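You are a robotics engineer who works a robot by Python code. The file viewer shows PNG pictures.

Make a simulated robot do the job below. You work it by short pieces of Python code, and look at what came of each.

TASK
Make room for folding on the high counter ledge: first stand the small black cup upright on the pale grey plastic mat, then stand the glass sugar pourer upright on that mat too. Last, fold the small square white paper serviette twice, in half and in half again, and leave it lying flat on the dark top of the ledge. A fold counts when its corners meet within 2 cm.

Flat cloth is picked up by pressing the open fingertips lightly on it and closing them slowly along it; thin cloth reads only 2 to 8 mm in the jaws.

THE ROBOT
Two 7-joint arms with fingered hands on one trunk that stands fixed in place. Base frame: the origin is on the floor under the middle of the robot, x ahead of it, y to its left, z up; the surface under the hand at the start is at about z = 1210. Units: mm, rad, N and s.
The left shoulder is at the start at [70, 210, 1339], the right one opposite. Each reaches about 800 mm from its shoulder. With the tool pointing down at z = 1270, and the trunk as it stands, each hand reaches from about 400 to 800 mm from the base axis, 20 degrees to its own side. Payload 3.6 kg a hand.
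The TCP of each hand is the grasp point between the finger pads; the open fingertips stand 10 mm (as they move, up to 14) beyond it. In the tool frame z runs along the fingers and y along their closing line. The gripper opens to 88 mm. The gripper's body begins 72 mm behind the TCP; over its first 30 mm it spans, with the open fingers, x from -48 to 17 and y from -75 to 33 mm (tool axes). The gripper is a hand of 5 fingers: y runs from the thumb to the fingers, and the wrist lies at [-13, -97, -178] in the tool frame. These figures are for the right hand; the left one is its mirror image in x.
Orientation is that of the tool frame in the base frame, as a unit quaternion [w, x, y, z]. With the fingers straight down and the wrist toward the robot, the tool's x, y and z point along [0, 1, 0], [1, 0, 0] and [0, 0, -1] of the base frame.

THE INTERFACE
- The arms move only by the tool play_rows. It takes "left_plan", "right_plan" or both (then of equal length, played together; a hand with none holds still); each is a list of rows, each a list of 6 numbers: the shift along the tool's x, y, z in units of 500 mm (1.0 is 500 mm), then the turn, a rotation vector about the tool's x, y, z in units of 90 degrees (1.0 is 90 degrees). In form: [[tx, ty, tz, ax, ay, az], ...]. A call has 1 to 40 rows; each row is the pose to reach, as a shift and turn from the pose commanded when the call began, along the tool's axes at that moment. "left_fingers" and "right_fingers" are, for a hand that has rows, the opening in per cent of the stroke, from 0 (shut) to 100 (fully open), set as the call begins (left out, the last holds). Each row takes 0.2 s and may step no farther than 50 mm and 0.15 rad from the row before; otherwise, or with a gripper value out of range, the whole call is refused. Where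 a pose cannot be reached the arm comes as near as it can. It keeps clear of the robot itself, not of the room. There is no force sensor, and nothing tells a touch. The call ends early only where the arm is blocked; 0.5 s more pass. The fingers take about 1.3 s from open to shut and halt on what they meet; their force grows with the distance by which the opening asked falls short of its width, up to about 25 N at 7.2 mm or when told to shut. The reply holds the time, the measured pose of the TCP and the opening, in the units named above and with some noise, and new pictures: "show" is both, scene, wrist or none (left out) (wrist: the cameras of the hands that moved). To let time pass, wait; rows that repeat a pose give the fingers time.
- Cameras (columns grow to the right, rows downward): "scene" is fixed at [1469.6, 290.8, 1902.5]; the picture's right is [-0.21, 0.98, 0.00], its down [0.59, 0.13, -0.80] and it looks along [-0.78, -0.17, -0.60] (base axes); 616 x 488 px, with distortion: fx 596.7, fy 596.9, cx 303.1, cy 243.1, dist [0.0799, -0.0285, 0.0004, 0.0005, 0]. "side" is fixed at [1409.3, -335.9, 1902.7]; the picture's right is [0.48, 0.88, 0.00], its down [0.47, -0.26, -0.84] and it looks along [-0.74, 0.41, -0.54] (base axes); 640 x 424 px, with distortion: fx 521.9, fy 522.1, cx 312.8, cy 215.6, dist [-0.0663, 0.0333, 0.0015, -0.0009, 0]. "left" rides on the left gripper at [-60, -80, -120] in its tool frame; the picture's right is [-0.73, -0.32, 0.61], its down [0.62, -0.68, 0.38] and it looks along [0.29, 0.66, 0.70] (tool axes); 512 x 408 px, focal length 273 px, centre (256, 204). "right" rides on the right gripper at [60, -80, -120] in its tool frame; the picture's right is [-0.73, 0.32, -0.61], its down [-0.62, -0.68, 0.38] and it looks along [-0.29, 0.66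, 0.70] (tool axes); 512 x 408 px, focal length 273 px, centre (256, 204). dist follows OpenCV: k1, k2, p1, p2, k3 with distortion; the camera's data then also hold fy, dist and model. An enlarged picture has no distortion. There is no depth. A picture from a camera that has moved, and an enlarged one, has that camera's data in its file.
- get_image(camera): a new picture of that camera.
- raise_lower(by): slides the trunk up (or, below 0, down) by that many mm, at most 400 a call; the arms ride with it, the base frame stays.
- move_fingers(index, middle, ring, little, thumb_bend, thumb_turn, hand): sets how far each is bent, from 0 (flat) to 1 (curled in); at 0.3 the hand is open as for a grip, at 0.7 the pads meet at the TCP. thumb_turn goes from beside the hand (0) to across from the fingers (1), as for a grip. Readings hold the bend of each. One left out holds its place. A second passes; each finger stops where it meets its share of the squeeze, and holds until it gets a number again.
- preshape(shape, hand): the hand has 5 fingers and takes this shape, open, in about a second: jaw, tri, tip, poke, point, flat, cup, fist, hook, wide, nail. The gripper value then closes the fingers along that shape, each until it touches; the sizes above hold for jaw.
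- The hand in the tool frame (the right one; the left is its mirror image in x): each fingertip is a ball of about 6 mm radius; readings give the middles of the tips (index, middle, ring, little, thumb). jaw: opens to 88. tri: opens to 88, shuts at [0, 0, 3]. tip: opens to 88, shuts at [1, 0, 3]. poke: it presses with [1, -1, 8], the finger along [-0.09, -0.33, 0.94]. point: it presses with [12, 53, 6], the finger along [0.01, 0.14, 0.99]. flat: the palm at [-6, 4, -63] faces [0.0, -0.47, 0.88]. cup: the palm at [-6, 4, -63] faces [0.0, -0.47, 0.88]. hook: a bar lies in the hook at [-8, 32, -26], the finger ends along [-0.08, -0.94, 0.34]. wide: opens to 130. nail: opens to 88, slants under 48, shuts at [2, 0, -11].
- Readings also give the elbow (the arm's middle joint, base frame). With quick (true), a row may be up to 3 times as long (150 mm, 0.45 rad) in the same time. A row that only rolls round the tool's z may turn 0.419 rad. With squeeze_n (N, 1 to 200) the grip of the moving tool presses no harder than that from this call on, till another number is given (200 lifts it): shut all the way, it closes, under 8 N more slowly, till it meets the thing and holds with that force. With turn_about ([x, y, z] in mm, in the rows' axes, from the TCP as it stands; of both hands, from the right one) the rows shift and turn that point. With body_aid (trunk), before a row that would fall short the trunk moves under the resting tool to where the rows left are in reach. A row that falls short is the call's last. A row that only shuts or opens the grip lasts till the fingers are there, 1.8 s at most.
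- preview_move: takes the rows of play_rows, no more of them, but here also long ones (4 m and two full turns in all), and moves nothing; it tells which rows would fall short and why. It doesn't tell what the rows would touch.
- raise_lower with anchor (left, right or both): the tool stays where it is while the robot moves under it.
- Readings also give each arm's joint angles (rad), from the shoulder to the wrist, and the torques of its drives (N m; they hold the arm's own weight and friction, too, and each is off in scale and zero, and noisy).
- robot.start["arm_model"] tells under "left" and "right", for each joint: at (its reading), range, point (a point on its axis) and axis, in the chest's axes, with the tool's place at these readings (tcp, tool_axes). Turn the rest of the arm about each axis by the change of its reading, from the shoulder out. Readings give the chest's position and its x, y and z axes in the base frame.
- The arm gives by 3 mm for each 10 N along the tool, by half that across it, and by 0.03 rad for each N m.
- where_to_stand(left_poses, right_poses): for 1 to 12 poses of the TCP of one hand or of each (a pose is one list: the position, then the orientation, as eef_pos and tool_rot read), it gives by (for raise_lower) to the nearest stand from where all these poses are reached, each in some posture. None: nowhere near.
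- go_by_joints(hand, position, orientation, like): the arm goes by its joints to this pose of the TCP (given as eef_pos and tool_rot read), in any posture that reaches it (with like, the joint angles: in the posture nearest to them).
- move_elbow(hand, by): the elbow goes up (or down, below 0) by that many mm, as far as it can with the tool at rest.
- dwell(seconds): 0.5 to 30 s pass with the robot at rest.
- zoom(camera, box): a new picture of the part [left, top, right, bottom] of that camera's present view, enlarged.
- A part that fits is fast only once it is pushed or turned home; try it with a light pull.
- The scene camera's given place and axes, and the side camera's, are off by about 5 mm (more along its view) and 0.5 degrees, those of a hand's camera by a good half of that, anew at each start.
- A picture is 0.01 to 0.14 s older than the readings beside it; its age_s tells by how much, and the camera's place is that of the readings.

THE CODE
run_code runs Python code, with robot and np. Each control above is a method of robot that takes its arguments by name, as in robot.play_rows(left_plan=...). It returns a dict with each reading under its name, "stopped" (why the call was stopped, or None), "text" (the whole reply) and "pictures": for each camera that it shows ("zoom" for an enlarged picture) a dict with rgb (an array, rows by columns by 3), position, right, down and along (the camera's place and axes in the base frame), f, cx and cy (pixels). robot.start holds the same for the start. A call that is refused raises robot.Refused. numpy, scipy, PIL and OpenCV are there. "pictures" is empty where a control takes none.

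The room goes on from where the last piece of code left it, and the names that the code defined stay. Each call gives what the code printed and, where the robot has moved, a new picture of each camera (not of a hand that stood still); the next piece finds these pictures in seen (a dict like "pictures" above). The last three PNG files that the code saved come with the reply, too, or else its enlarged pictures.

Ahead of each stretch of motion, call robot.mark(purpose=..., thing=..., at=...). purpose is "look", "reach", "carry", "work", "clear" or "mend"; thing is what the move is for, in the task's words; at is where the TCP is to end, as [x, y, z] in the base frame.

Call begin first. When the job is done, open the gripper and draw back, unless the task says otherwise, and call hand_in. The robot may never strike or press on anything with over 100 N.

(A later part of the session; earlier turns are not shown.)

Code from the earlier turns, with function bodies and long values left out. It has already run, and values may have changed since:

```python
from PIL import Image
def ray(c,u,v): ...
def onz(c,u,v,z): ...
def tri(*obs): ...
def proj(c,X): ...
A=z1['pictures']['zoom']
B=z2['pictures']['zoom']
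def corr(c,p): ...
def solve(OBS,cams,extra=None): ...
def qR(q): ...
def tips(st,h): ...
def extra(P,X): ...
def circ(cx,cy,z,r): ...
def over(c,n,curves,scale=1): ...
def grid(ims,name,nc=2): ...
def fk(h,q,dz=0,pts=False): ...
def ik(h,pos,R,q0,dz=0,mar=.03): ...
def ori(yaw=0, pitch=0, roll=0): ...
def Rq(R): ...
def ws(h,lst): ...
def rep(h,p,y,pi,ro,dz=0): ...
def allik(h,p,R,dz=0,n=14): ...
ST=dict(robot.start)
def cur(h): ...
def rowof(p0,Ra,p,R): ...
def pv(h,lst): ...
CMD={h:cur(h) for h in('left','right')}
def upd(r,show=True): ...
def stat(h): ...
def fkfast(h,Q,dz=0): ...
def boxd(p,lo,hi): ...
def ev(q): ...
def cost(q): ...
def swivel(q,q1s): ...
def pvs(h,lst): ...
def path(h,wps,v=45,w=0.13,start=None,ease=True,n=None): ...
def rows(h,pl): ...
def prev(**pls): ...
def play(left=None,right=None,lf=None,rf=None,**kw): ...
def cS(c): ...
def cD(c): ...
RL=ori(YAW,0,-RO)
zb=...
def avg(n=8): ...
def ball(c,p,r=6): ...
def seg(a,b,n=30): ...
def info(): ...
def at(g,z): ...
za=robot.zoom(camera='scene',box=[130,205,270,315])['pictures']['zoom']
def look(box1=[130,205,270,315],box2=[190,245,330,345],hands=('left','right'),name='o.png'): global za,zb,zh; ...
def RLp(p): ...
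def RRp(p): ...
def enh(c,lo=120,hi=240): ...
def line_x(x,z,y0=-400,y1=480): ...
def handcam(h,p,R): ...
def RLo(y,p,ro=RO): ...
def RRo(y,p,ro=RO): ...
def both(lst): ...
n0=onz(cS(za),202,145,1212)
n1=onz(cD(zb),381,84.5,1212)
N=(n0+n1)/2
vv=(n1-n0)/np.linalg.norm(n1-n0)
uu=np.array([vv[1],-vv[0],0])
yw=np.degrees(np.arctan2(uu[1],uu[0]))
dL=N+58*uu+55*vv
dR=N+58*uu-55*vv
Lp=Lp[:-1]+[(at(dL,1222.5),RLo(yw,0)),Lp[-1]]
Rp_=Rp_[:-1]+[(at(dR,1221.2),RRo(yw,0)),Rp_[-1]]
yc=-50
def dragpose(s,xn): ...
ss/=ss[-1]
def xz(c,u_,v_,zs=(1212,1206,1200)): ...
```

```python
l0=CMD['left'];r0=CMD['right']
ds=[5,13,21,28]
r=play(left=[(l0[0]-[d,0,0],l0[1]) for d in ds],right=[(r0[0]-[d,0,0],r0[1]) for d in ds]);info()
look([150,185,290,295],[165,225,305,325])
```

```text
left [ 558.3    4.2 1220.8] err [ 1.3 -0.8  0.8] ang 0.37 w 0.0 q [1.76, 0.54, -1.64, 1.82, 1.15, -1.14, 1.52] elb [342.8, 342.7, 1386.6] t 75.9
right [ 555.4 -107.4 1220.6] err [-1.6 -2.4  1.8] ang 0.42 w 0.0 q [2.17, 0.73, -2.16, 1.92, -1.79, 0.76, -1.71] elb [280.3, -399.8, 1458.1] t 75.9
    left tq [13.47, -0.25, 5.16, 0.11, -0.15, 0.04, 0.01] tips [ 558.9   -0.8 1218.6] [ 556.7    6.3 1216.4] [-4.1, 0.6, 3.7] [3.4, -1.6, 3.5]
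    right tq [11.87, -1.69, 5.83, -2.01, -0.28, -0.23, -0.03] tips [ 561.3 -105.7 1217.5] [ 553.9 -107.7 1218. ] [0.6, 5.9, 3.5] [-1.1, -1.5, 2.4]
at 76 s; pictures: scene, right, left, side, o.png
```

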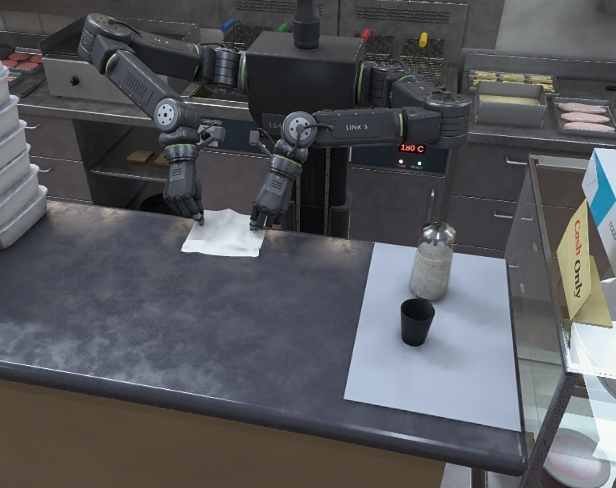

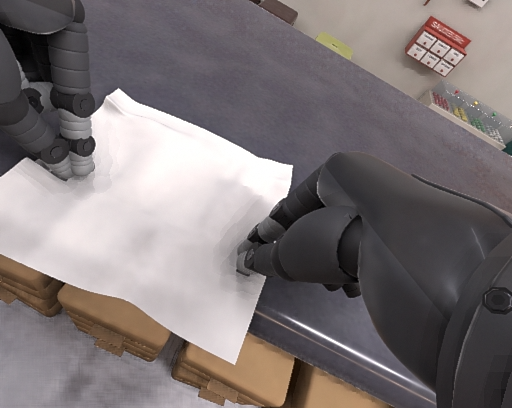

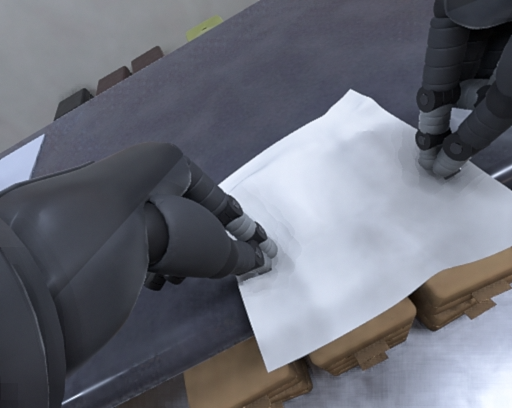

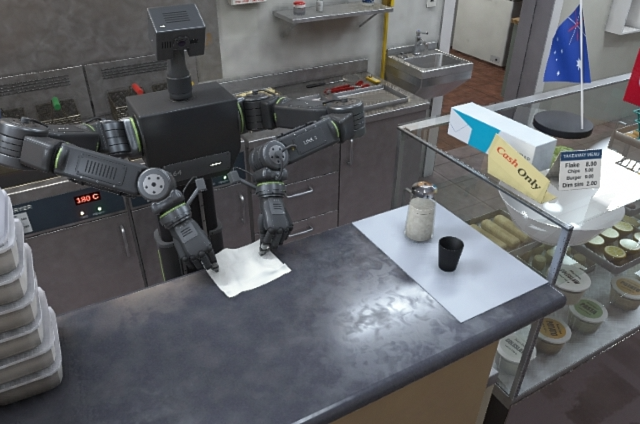

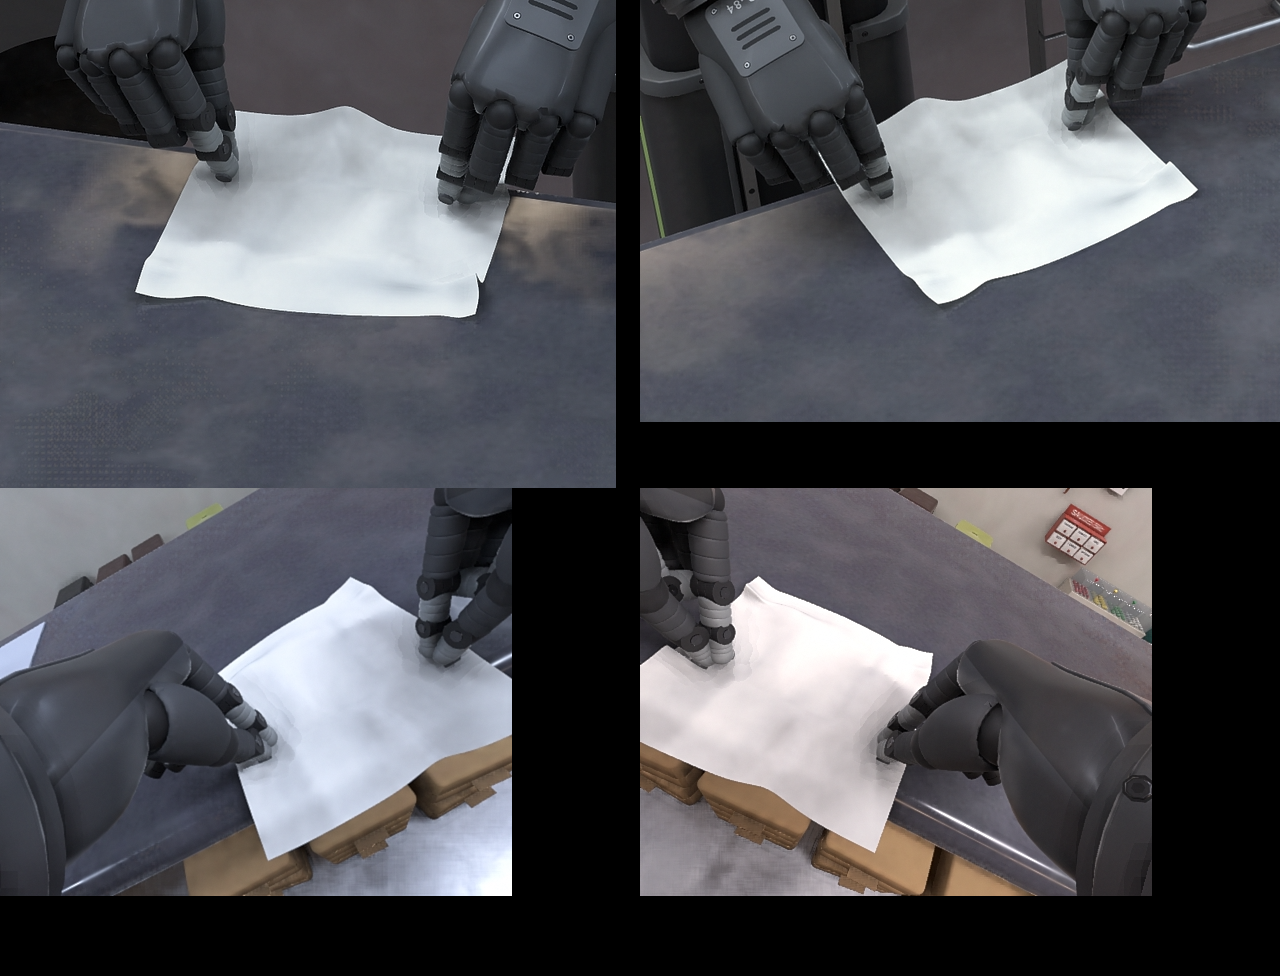

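```python
print(xz(zh['left'],268,372),xz(zh['right'],235,365))
l0=CMD['left'];r0=CMD['right']
RO2=33;PE=72
def pair(x,z,p,yl,yr,ro=None):
    ro=RO2 if ro is None else ro
    return (np.array([x,yl,z]),RLo(0,p,ro)),(np.array([x,yr,z]),RRo(0,p,ro))
yl,yr=8,-108
W=[pair(555,1245,3,5,-105,22),pair(525,1262,30,8,-108,30),pair(490,1250,58,12,-112),pair(486,1213,PE,14,-114)]
Lp=path('left',[w[0] for w in W],v=35);Rp_=path('right',[w[1] for w in W],v=35,n=len(Lp))
F_=[pair(512,1211,PE,yl,yr),pair(530,1262,50,yl,yr),pair(590,1282,15,yl,yr),pair(645,1235,-20,yl,yr)]
t=prev(left=Lp+[w[0] for w in F_],right=Rp_+[w[1] for w in F_]);print(len(Lp),t);print(np.array([p for p,_ in Lp]))
if t.startswith('every'):
    robot.mark(purpose='reach',thing='white paper serviette',at=[512,yr,1211])
    r=play(left=Lp[:2],right=Rp_[:2])
    upd(robot.preshape(shape='tri',hand='left'));upd(robot.preshape(shape='tri',hand='right'))
    look([150,185,290,295],[165,225,305,325],name='o1.png');zA,zB=za,zb
```

```text
[array([ 506.9,   25.9, 1212. ]), array([ 508.1,   27.6, 1206. ]), array([ 509.3,   29.3, 1200. ])] [array([ 504.7, -122.5, 1212. ]), array([ 506., -124., 1206.]), array([ 507.3, -125.5, 1200. ])]
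13 every row is in reach
[[ 555.9    5.  1238.5]
 [ 551.2    5.2 1251.3]
 [ 544.6    5.8 1256.8]
 [ 537.2    6.6 1260.1]
 [ 529.5    7.5 1261.7]
 [ 521.6    8.3 1261.9]
 [ 512.1    9.2 1260.6]
 [ 502.4   10.2 1258. ]
 [ 494.3   11.2 1254.2]
 [ 489.6   12.1 1249.2]
 [ 487.1   13.1 1234.7]
 [ 486.1   13.7 1219.7]
 [ 486.    14.  1213. ]]
left [ 552.2    5.4 1250.2] err [ 1.   0.2 -1.1] ang 0.34 w 0.0 q [1.76, 0.62, -1.59, 1.94, 1.02, -1.08, 1.61] elb [332.3, 365.6, 1383.2] t 79.2
right [ 548.  -108.6 1251.7] err [-3.4 -3.4  0.5] ang 0.33 w 0.0 q [2.2, 0.84, -2.13, 2.03, -1.93, 0.71, -1.59] elb [257.9, -422.3, 1452.0] t 79.2
at 81 s; pictures: scene, right, left, side, o1.png
```

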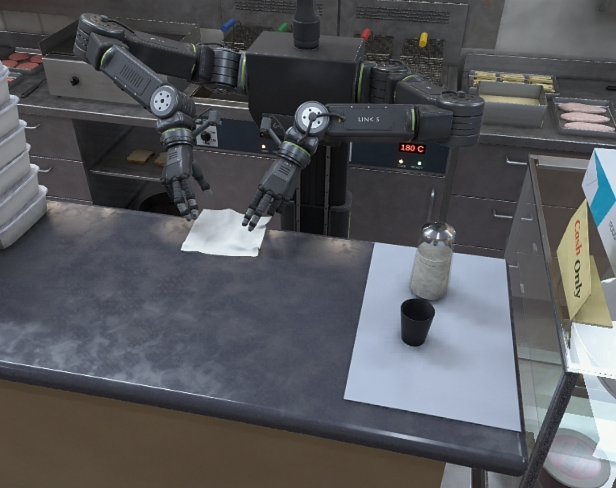

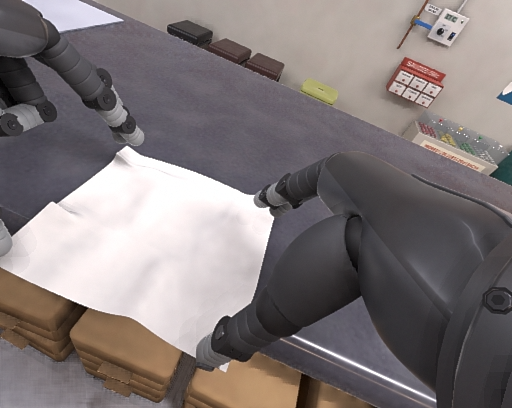

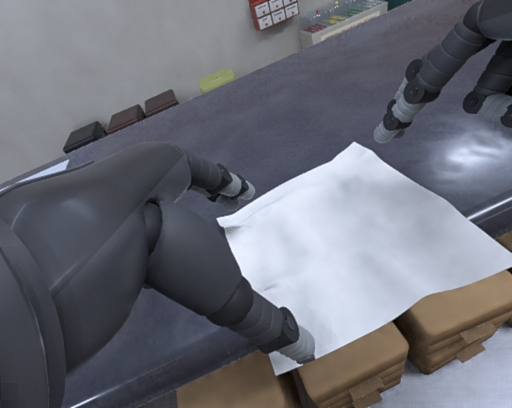

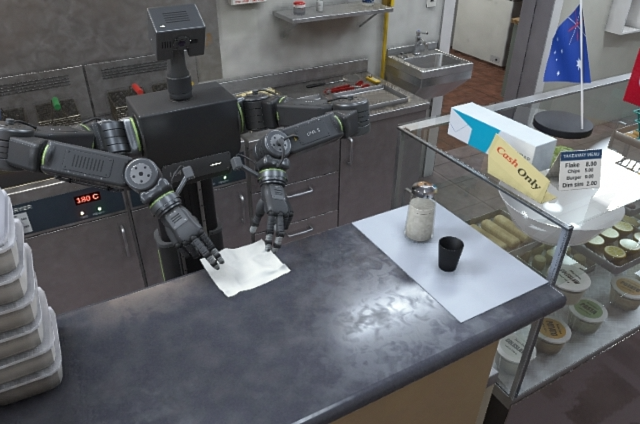

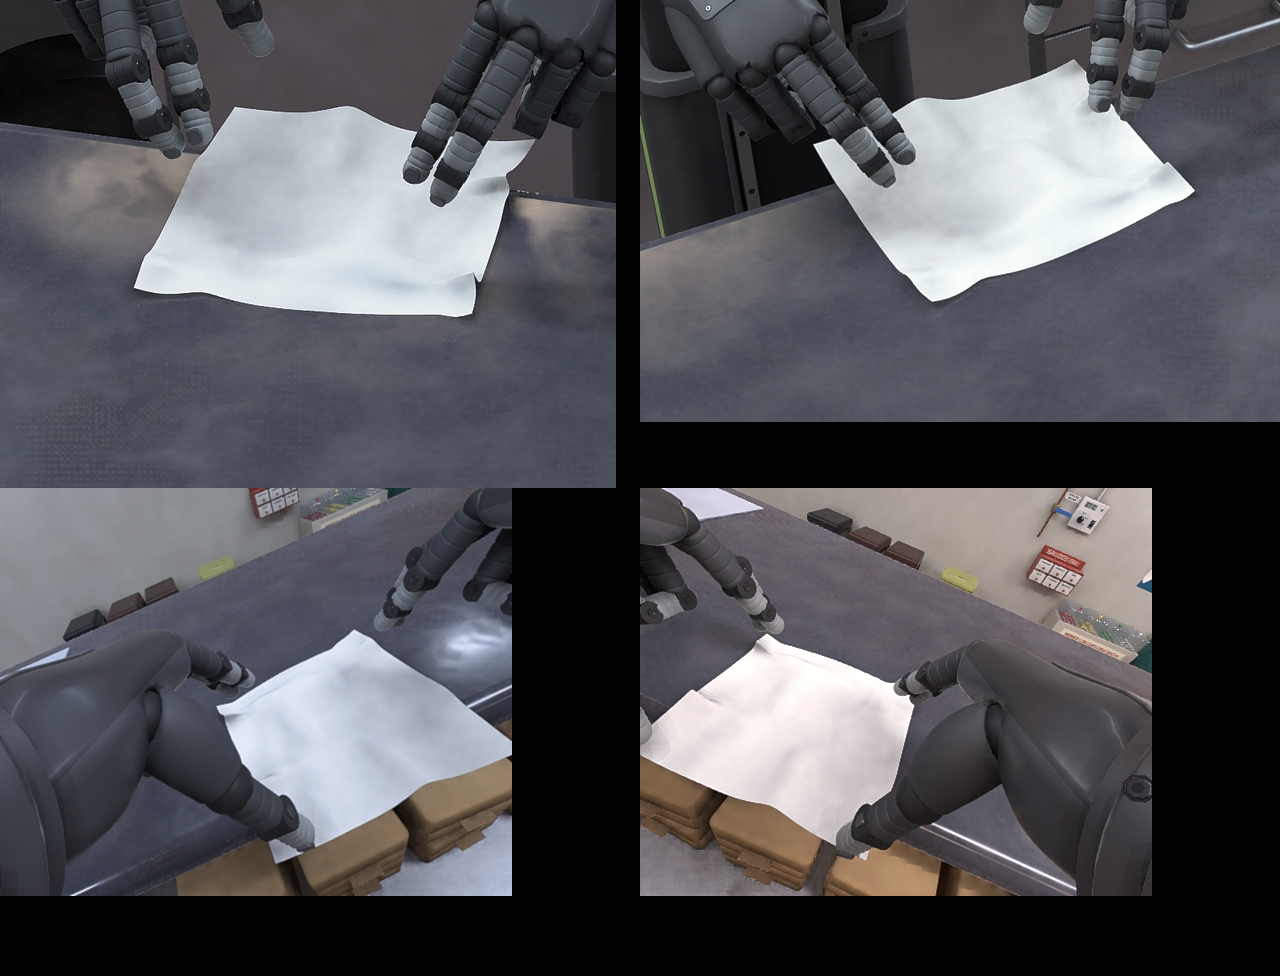

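```python
a_,b_=cS(zA),cD(zB)
c0=tri((a_,235,107),(b_,174,145));c1=tri((a_,535,139),(b_,434,60),(zh['left'],275,374))
c2=tri((a_,471,314),(b_,554,190));c3=tri((a_,134,288),(b_,293,301),(zh['left'],355,143))
print(c0,c1,c2,c3,sep='\n');print('hump',tri((a_,350,106),(b_,280,98)))
print(np.linalg.norm(c0[0]-c1[0]),np.linalg.norm(c1[0]-c2[0]),np.linalg.norm(c2[0]-c3[0]),np.linalg.norm(c3[0]-c0[0]))
r=play(left=Lp[2:],right=Rp_[2:],lf=40,rf=40);info()
look([150,165,310,292],[150,205,310,320])
```

```text
(array([ 505. , -119.8, 1212. ]), [0.2, 0.2])
(array([ 506.4,   25.6, 1216.6]), [0.3, 0.6, 0.4])
(array([ 636.3,   31.9, 1216. ]), [0.4, 0.4])
(array([ 652.7, -110.9, 1217.6]), [0.5, 0.4, 0.8])
hump (array([ 506.9,  -62.1, 1222.4]), [0.0, 0.0])
145.53152450366727 130.06682858222004 143.73644148939334 148.12172789540253
left [ 486.3   13.4 1213.1] err [ 0.3 -0.6  0.1] ang 0.41 w 36.3 q [1.18, 0.77, -1.8, 2.24, -1.03, -1.2, 2.14] elb [288.3, 402.4, 1241.7] t 85.2
right [ 486.1 -114.  1215.4] err [0.1 0.  2.4] ang 0.3 w 35.5 q [-0.08, 0.46, -0.21, 2.28, -2.88, 0.09, -2.74] elb [76.4, -344.7, 1054.4] t 85.2
    left tq [10.32, 1.1, 5.23, 3.56, -0.64, -0.32, 0.01] tips [ 492.1    5.8 1236.1] [ 480.5   11.7 1189.7] [-7.3, 23.7, 2.6] [-0.4, -24.0, 2.5]
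    right tq [5.07, 2.61, 2.04, 5.2, -0.01, -0.67, 0.02] tips [ 491.8 -107.4 1238.6] [ 480.3 -113.5 1192.1] [6.4, 23.8, 2.2] [-0.4, -24.0, 1.6]
at 85 s; pictures: scene, right, left, side, o.png
```

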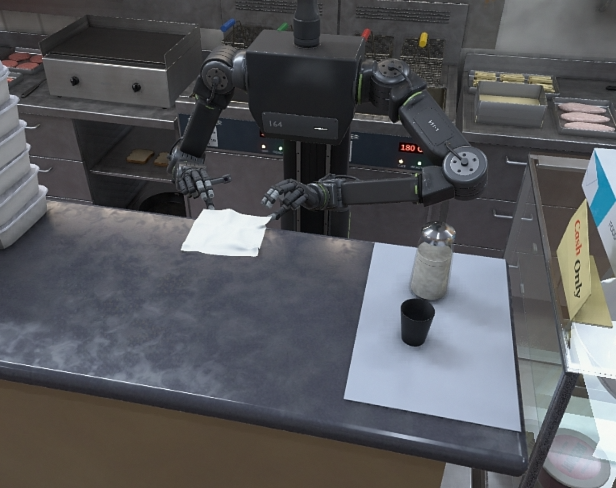

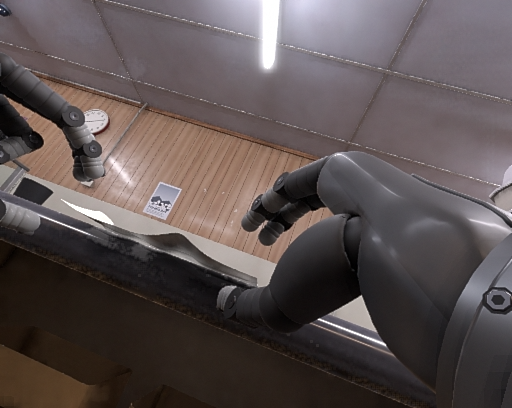

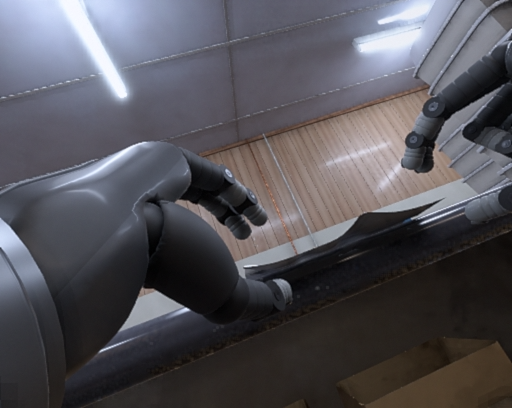

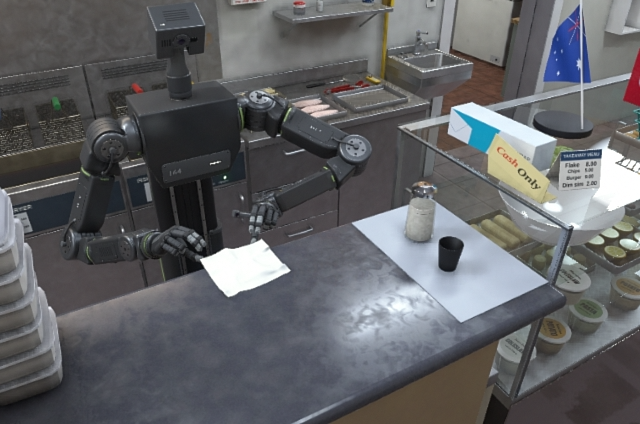

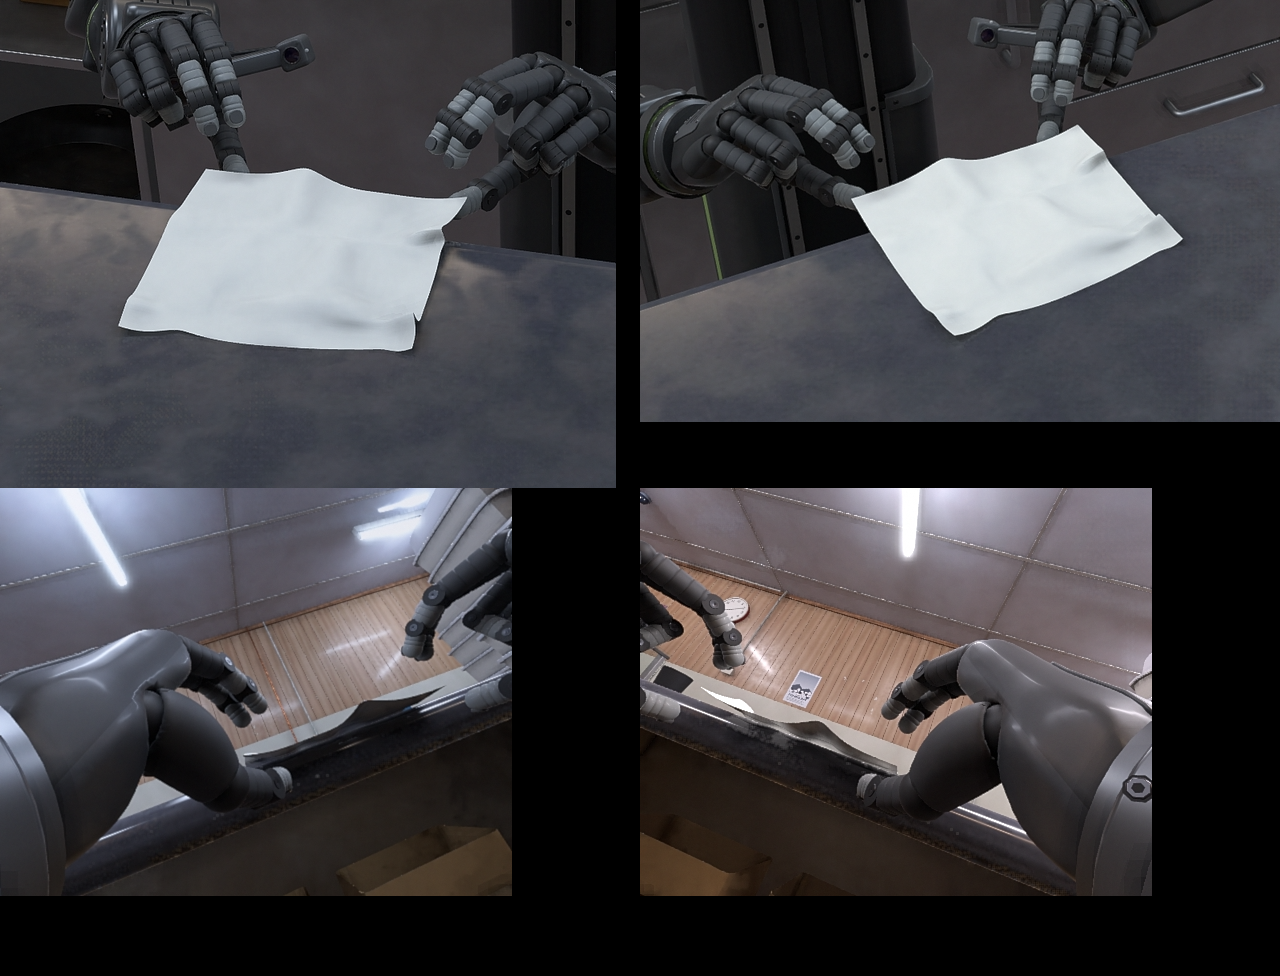

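```python
pL=np.array([516,11,1216.5]);pR=np.array([515,-106,1212.5])
RLe=RLo(0,PE,RO2);RRe=RRo(0,PE,RO2)
Lp=path('left',[(pL,RLe)],v=14);Rp_=path('right',[(pR,RRe)],v=14,n=len(Lp))
F_=[pair(530,1262,50,11,-106),pair(590,1282,15,13,-104),pair(640,1235,-20,17,-98)]
t=prev(left=Lp+[w[0] for w in F_],right=Rp_+[w[1] for w in F_]);print(len(Lp),t)
if t.startswith('every'):
    r=play(left=Lp,right=Rp_)
    r=play(left=[(pL,RLe)]*2,right=[(pR,RRe)]*2,lf=0,rf=0,squeeze_n=6);info()
    print(ST['left_fingertips'],ST['right_fingertips'])
    look([150,165,310,292],[150,205,310,320])
```

```text
5 every row is in reach
left [ 517.6   11.7 1216.9] err [1.6 0.7 0.4] ang 0.41 w 36.3 q [1.22, 0.74, -1.78, 2.14, -1.0, -1.14, 2.2] elb [301.5, 394.7, 1249.4] t 86.8
right [ 515.  -107.5 1213.7] err [ 0.  -1.5  1.2] ang 0.3 w 35.5 q [0.02, 0.44, -0.26, 2.19, -2.88, 0.09, -2.75] elb [104.8, -337.2, 1054.7] t 86.8
left [ 517.3   11.5 1217. ] err [1.3 0.5 0.5] ang 0.41 w 0.2 q [1.22, 0.74, -1.78, 2.15, -1.0, -1.14, 2.2] elb [301.5, 394.7, 1249.4] t 89.3
right [ 515.3 -107.5 1213.7] err [ 0.3 -1.5  1.2] ang 0.13 w 0.0 q [0.02, 0.44, -0.26, 2.19, -2.88, 0.09, -2.75] elb [104.8, -337.2, 1054.7] t 89.3
    left tq [10.7, 0.47, 4.84, 3.06, -0.64, -0.44, 0.0] tips [ 515.4    2.5 1217.3] [ 518.     9.  1207.8] [-8.6, -0.3, 3.3] [-0.2, -8.5, 4.4]
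    right tq [5.89, 1.95, 2.1, 5.78, -0.08, -0.62, -0.01] tips [ 513.2  -98.9 1215.2] [ 516.  -104.3 1207.1] [8.6, 0.8, 2.6] [1.2, -6.1, 4.0]
[[-8.6, -0.3, 3.3], [5.5, 0.6, 4.0], [20.6, -5.8, -48.1], [30.3, -6.9, -52.7], [-0.2, -8.5, 4.4]] [[8.6, 0.8, 2.6], [-6.8, 2.2, 5.2], [-20.6, -6.4, -48.6], [-29.9, -6.9, -54.0], [1.2, -6.1, 4.0]]
at 89 s; pictures: scene, right, left, side, o.png
```

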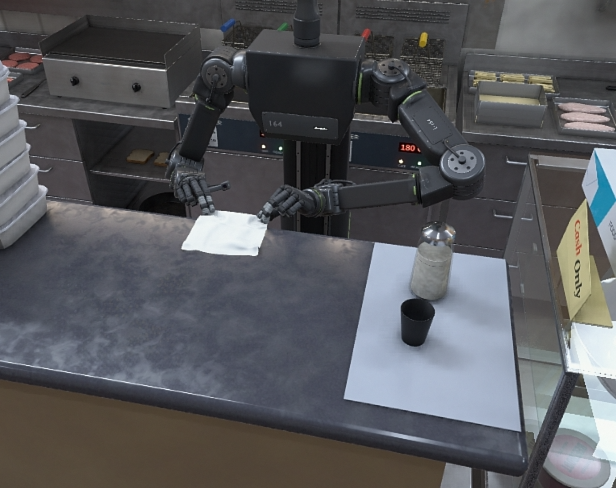

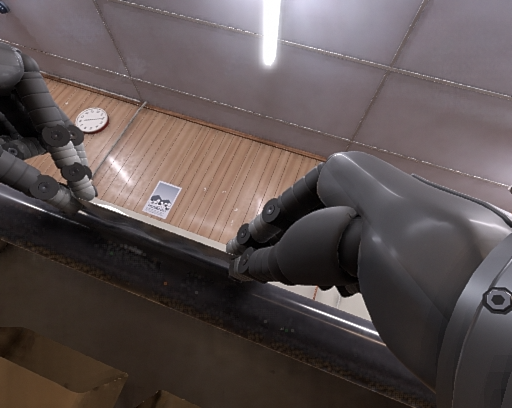

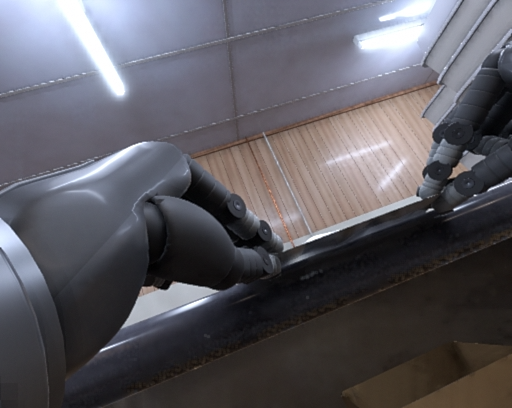

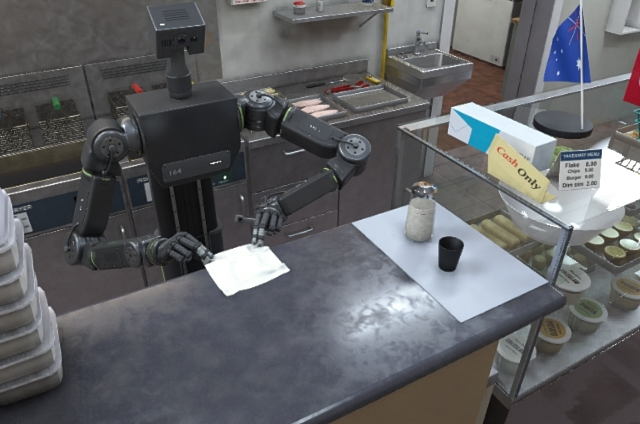

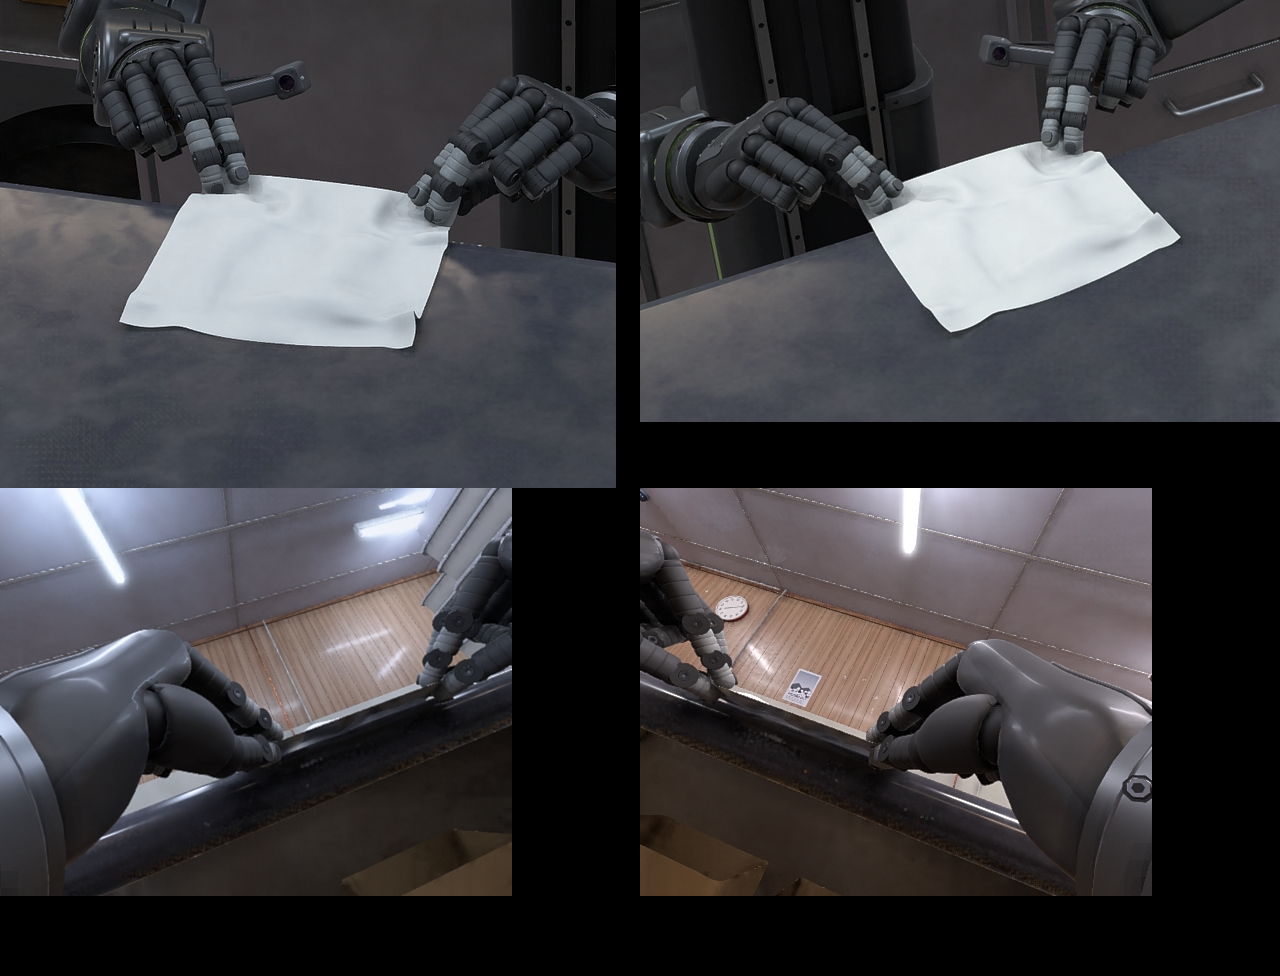

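```python
robot.mark(purpose='work',thing='white paper serviette',at=[640,-100,1232])
W=[pair(519,1235,62,11,-106),pair(535,1260,42,11.5,-105.5),pair(565,1274,18,13,-104)]
Lp=path('left',[(w[0][0]+[0,0,2],w[0][1]) for w in W],v=14,w=.11);Rp_=path('right',[w[1] for w in W],v=14,w=.11,n=len(Lp))
F_=[pair(610,1262,-5,15,-102),pair(640,1235,-20,17,-100)]
t=prev(left=Lp+[w[0] for w in F_],right=Rp_+[w[1] for w in F_]);print(len(Lp),t)
if t.startswith('every'):
    r=play(left=Lp,right=Rp_);info()
    look([150,165,310,292],[150,205,310,320])
```

```text
11 every row is in reach
left [ 564.4   12.4 1277. ] err [-0.6 -0.6  1. ] ang 0.23 w 0.2 q [1.78, 0.72, -1.66, 2.01, 0.76, -0.86, 1.78] elb [314.7, 392.7, 1388.2] t 92.3
right [ 563.5 -105.7 1276.2] err [-1.5 -1.7  2.2] ang 0.33 w 0.0 q [0.81, 0.54, -0.39, 2.07, -2.38, 1.37, -2.24] elb [283.4, -355.6, 1170.5] t 92.3
    left tq [12.95, -1.27, 6.31, -0.92, -0.57, 0.15, 0.06] tips [ 563.5    3.4 1278.7] [ 558.5   10.1 1271.6] [-8.6, -0.3, 3.3] [-0.1, -7.3, 4.0]
    right tq [11.69, 2.51, 3.21, 2.08, -0.22, -0.71, -0.06] tips [ 561.9  -97.2 1277.1] [ 559.7 -103.5 1271.3] [7.8, -1.3, 3.5] [-0.1, -5.1, 4.1]
at 92 s; pictures: scene, right, left, side, o.png
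```

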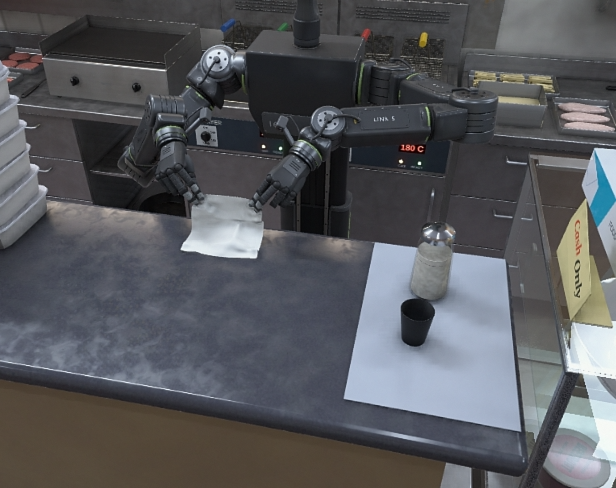

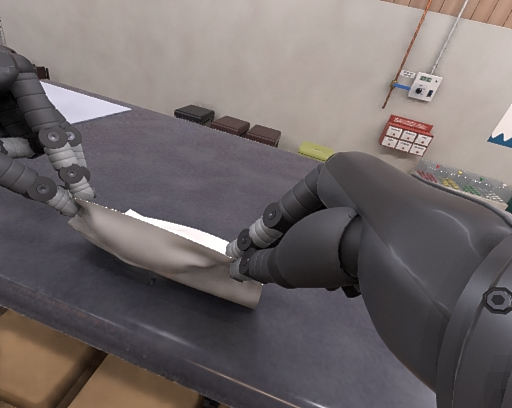

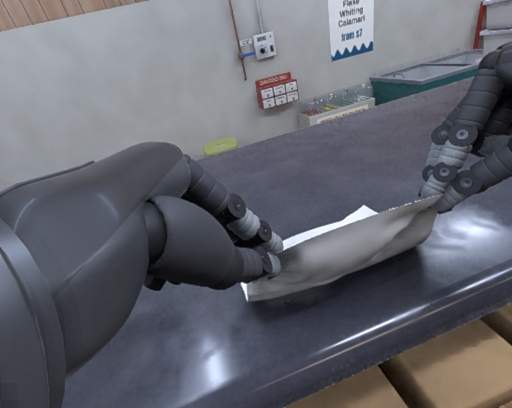

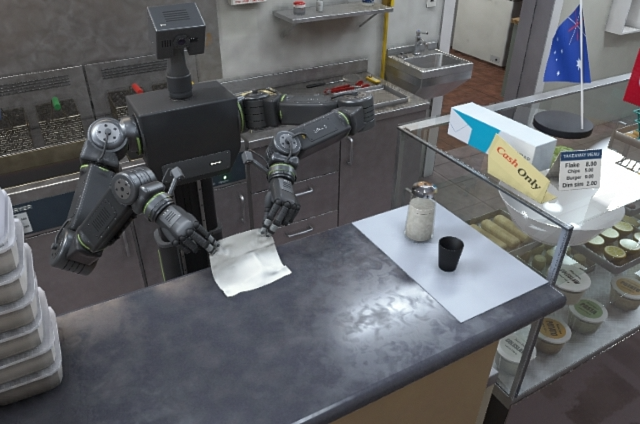

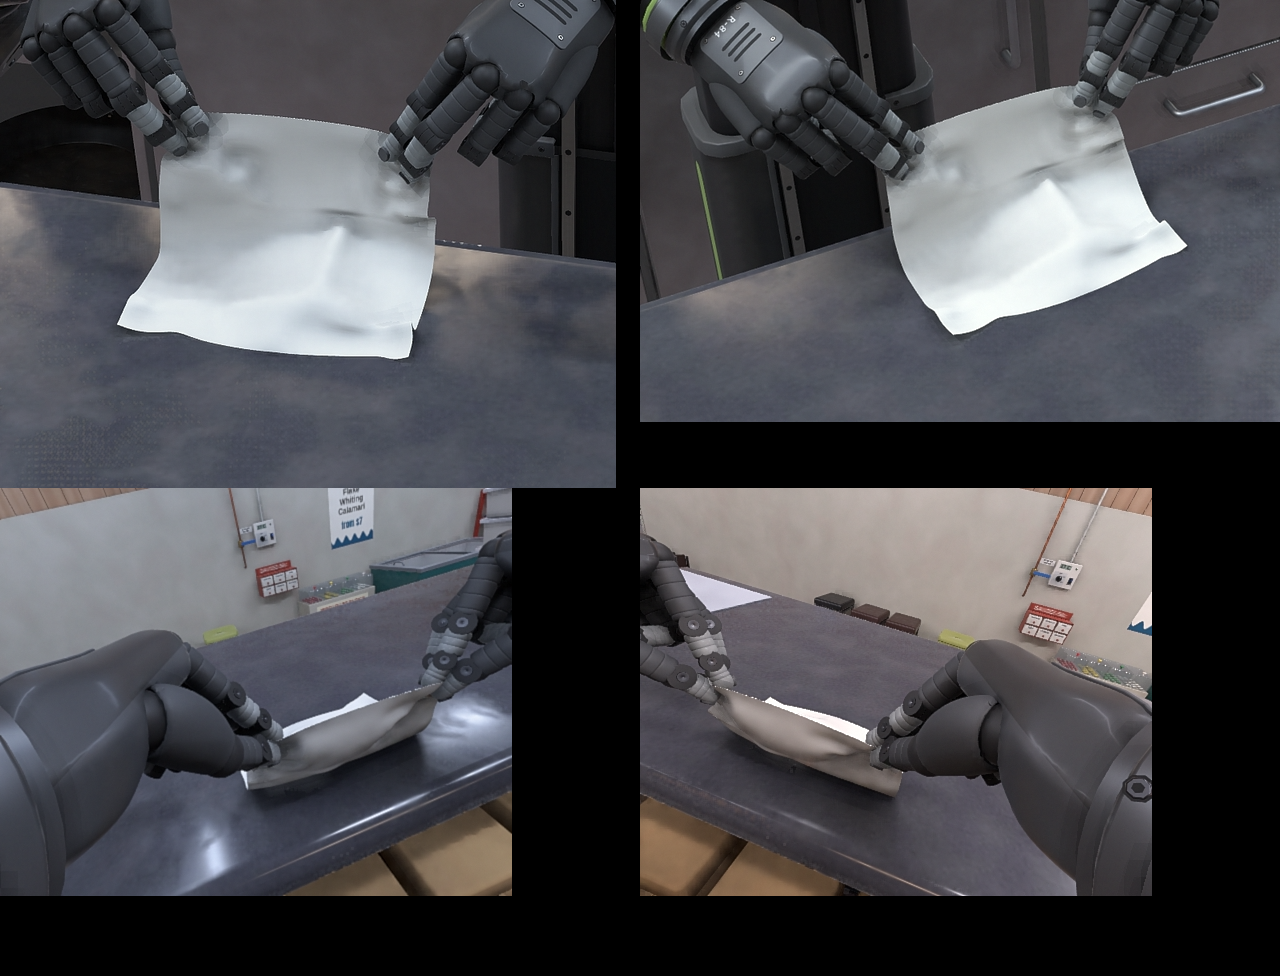

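```python
print(tri((cS(za),408,356),(cD(zb),547,245)),tri((cS(za),117,325),(cD(zb),313,334)))
W=[pair(592,1268,0,15,-102),pair(618,1252,-14,17,-100)]
Lp=path('left',[w[0] for w in W],v=12,w=.11);Rp_=path('right',[(w[1][0]-[0,0,1],w[1][1]) for w in W],v=12,w=.11,n=len(Lp))
F_=[pair(650,1235,-22,19,-98)]
t=prev(left=Lp+[w[0] for w in F_],right=Rp_+[w[1] for w in F_]);print(len(Lp),t)
if t.startswith('every'):
    r=play(left=Lp,right=Rp_);info()
    look([140,175,300,302],[160,215,320,330])
```

```text
(array([ 642.4,   31.9, 1215.9]), [0.1, 0.1]) (array([ 652.1, -112.1, 1218.1]), [0.3, 0.3])
8 every row is in reach
left [ 618.3   16.8 1253.8] err [ 0.3 -0.2  1.8] ang 0.22 w 0.2 q [1.78, 0.5, -1.63, 1.39, 1.68, -0.99, 1.16] elb [348.1, 331.9, 1390.9] t 94.4
right [ 618.1 -100.2 1253.1] err [ 0.1 -0.2  2.1] ang 0.26 w 0.0 q [1.32, 0.56, -0.88, 1.43, -1.83, 1.42, -2.17] elb [335.7, -356.2, 1287.8] t 94.4
    left tq [15.25, -0.69, 5.69, -0.14, -0.21, 0.42, 0.03] tips [ 618.5    7.8 1255.8] [ 610.4   14.5 1252.4] [-8.6, -0.3, 3.3] [-0.1, -7.3, 4.0]
    right tq [14.65, 0.21, 4.89, 1.97, 0.03, -0.38, -0.04] tips [ 617.2  -91.8 1254.7] [ 612.3  -98.1 1251. ] [7.8, -1.3, 3.5] [-0.1, -5.1, 4.1]
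at 94 s; pictures: scene, right, left, side, o.png
```

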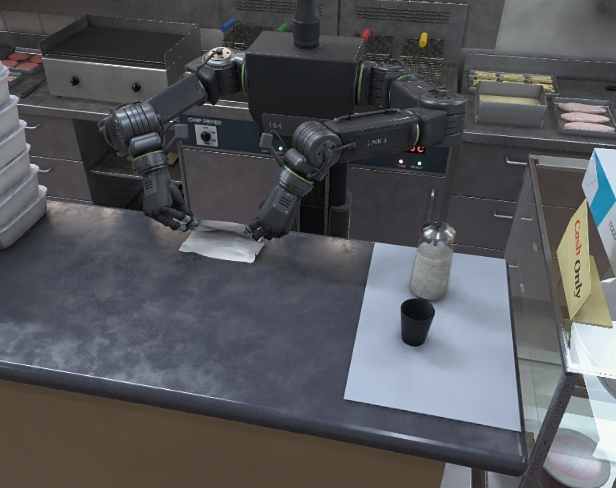

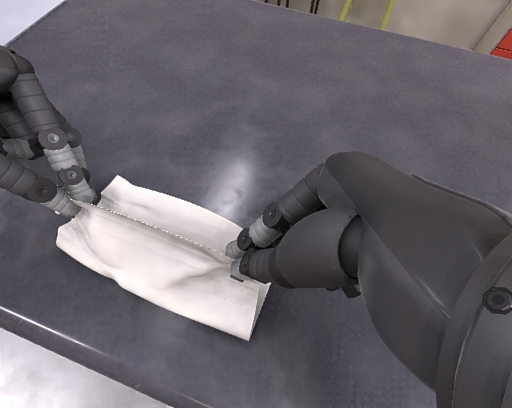

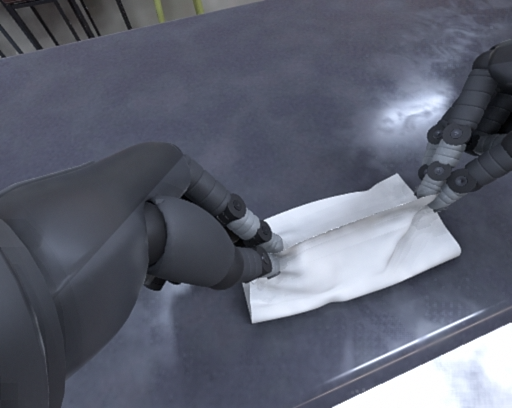

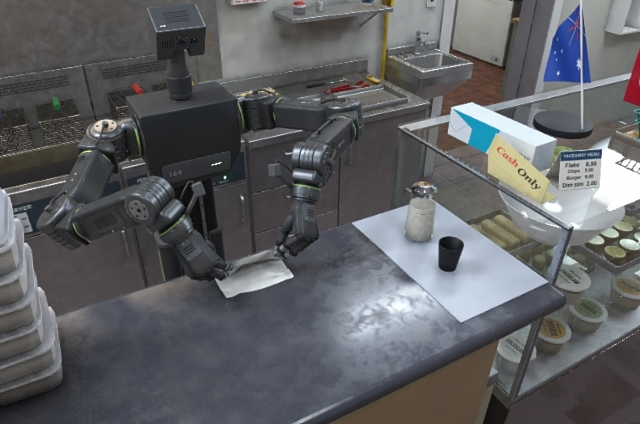

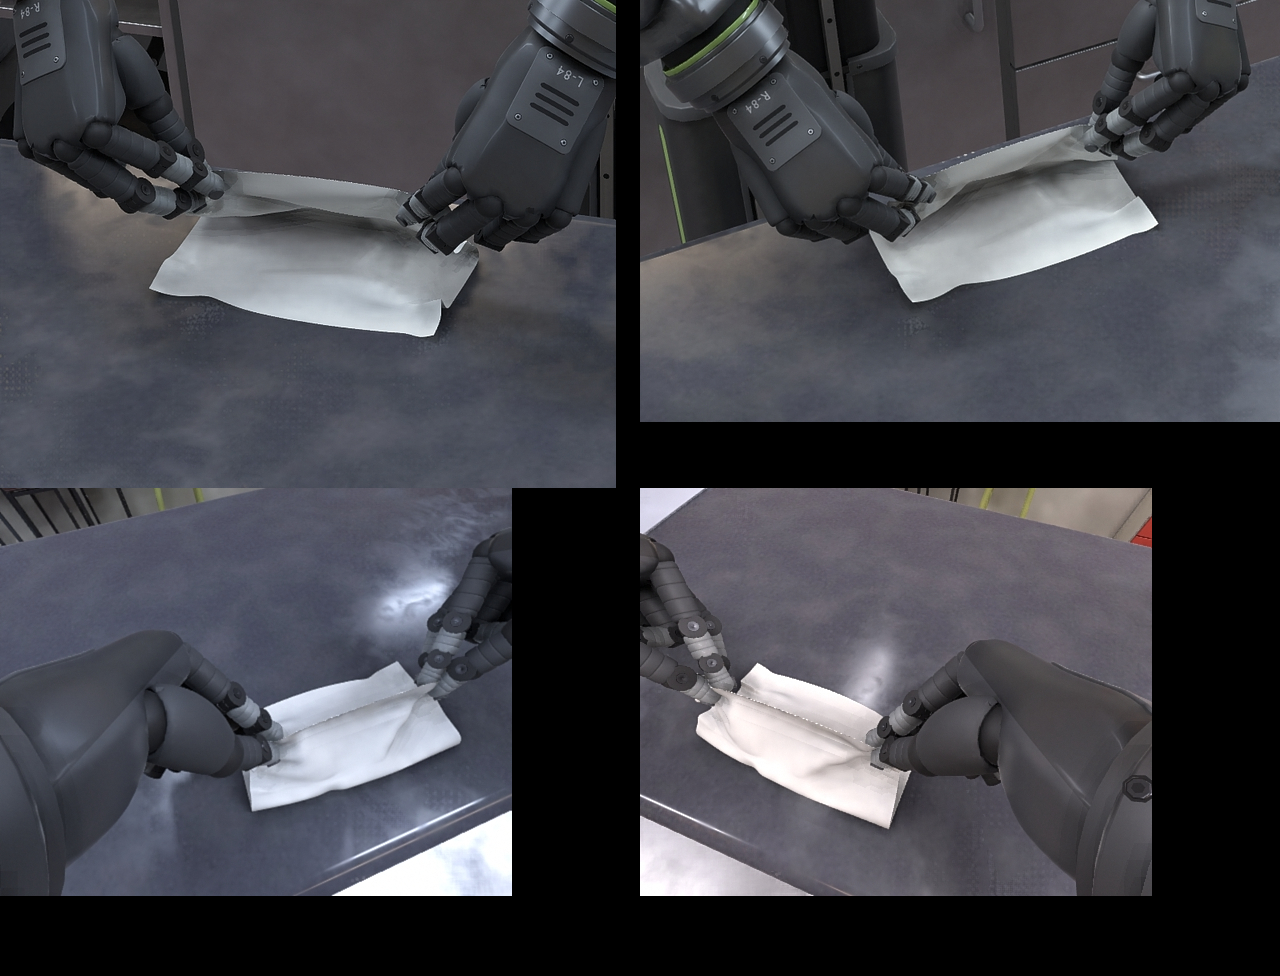

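```python
zl=robot.zoom(camera='left',box=[230,150,480,350])['pictures']['zoom'];zr=robot.zoom(camera='right',box=[40,160,290,360])['pictures']['zoom']
print('far L',tri((cS(za),433,335),(cD(zb),518,225),(zh['right'],117,175)),'far R',tri((cS(za),149,288),(cD(zb),273,301),(zh['left'],398,174)))
print('fold L',tri((zh['left'],252,322),(zh['right'],57,245)),'fold R',tri((zh['left'],460,254),(zh['right'],249,340)))
grid([Image.fromarray(c['rgb']).resize((1024,816)) for c in(zl,zr)],'o.png',1)
```

```text
far L (array([ 655.7,   28.6, 1213.9]), [0.9, 1.4, 2.0]) far R (array([ 654.5, -113.8, 1217.9]), [0.8, 1.2, 2.0])
fold L (array([ 591.9,   35.3, 1209.2]), [1.4, 1.4]) fold R (array([ 582.1, -116.2, 1212.9]), [1.6, 1.6])
at 94 s; pictures: o.png
```

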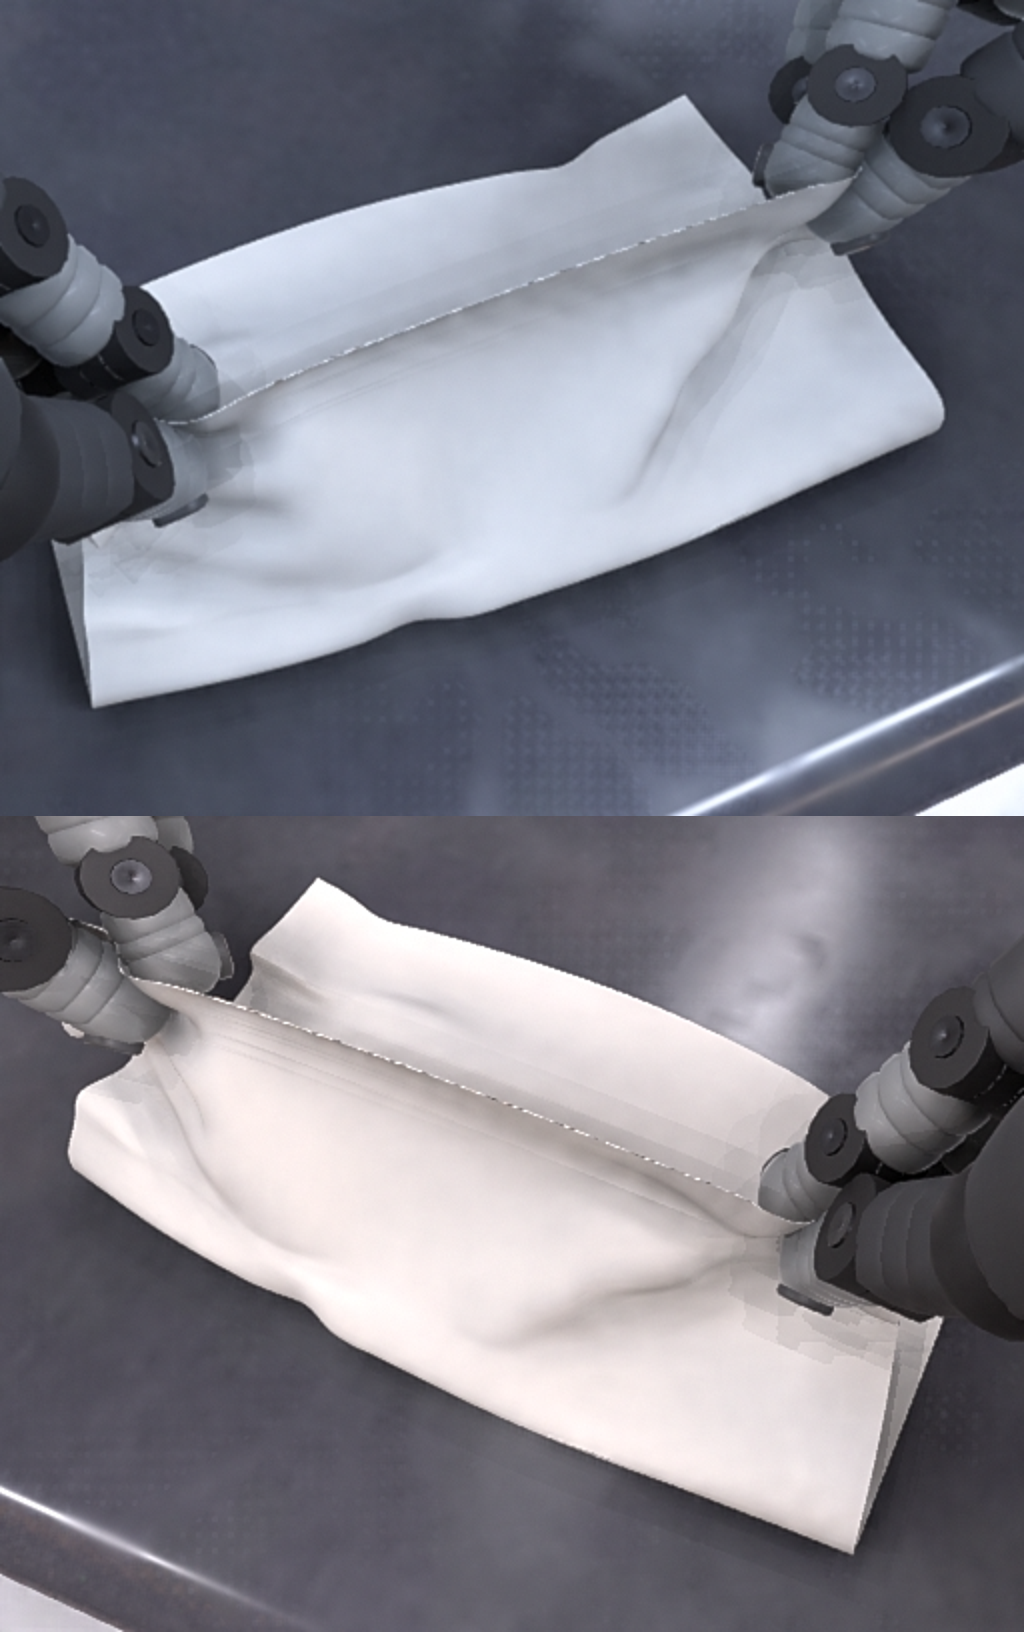

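```python
KN_=[]
for a,b in(((470,325),(545,180)),((512,322),(574,168)),((550,303),(598,145))):
    p_,e=tri((cS(A),*a),(cD(B),*b));k=RL.T@(p_-[716,8.3,1220.2]);KN_.append(k);print(p_,e,k)
for pi,ro in((-14,33),(-20,33),(-25,33),(-25,25)):
    R_=RLo(0,pi,ro);print(pi,ro,[round(float((R_@k)[2]),1) for k in KN_[1:]],'tips',[round(float((R_@np.array(k))[2]),1) for k in ST['left_fingertips']], 'mid DIP',(R_@[8,18,-8])[2].round(1),'mid PIP',(R_@[9,35,-25])[2].round(1))
```

```text
[ 742.8   28.1 1249.6] [0.8, 0.8] [  7.5  28.4 -33.3]
[ 740.8   43.8 1250.5] [0.6, 0.6] [ 22.3  27.7 -39.1]
[ 737.4   57.7 1257.7] [2.1, 2.1] [ 33.5  25.5 -50.3]
-14 33 [13.3, 17.1] tips [1.9, -6.3, 35.1, 32.9, -1.4] mid DIP -2.1 mid PIP 7.1
-20 33 [9.9, 13.8] tips [1.9, -6.2, 34.4, 32.3, -0.6] mid DIP -3.9 mid PIP 3.1
-25 33 [7.0, 10.9] tips [1.9, -6.0, 33.6, 31.5, 0.1] mid DIP -5.5 mid PIP -0.2
-25 25 [11.8, 17.7] tips [0.7, -5.6, 39.2, 38.6, -0.2] mid DIP -4.1 mid PIP 2.3
at 94 s; pictures: none, as the robot has not moved
```

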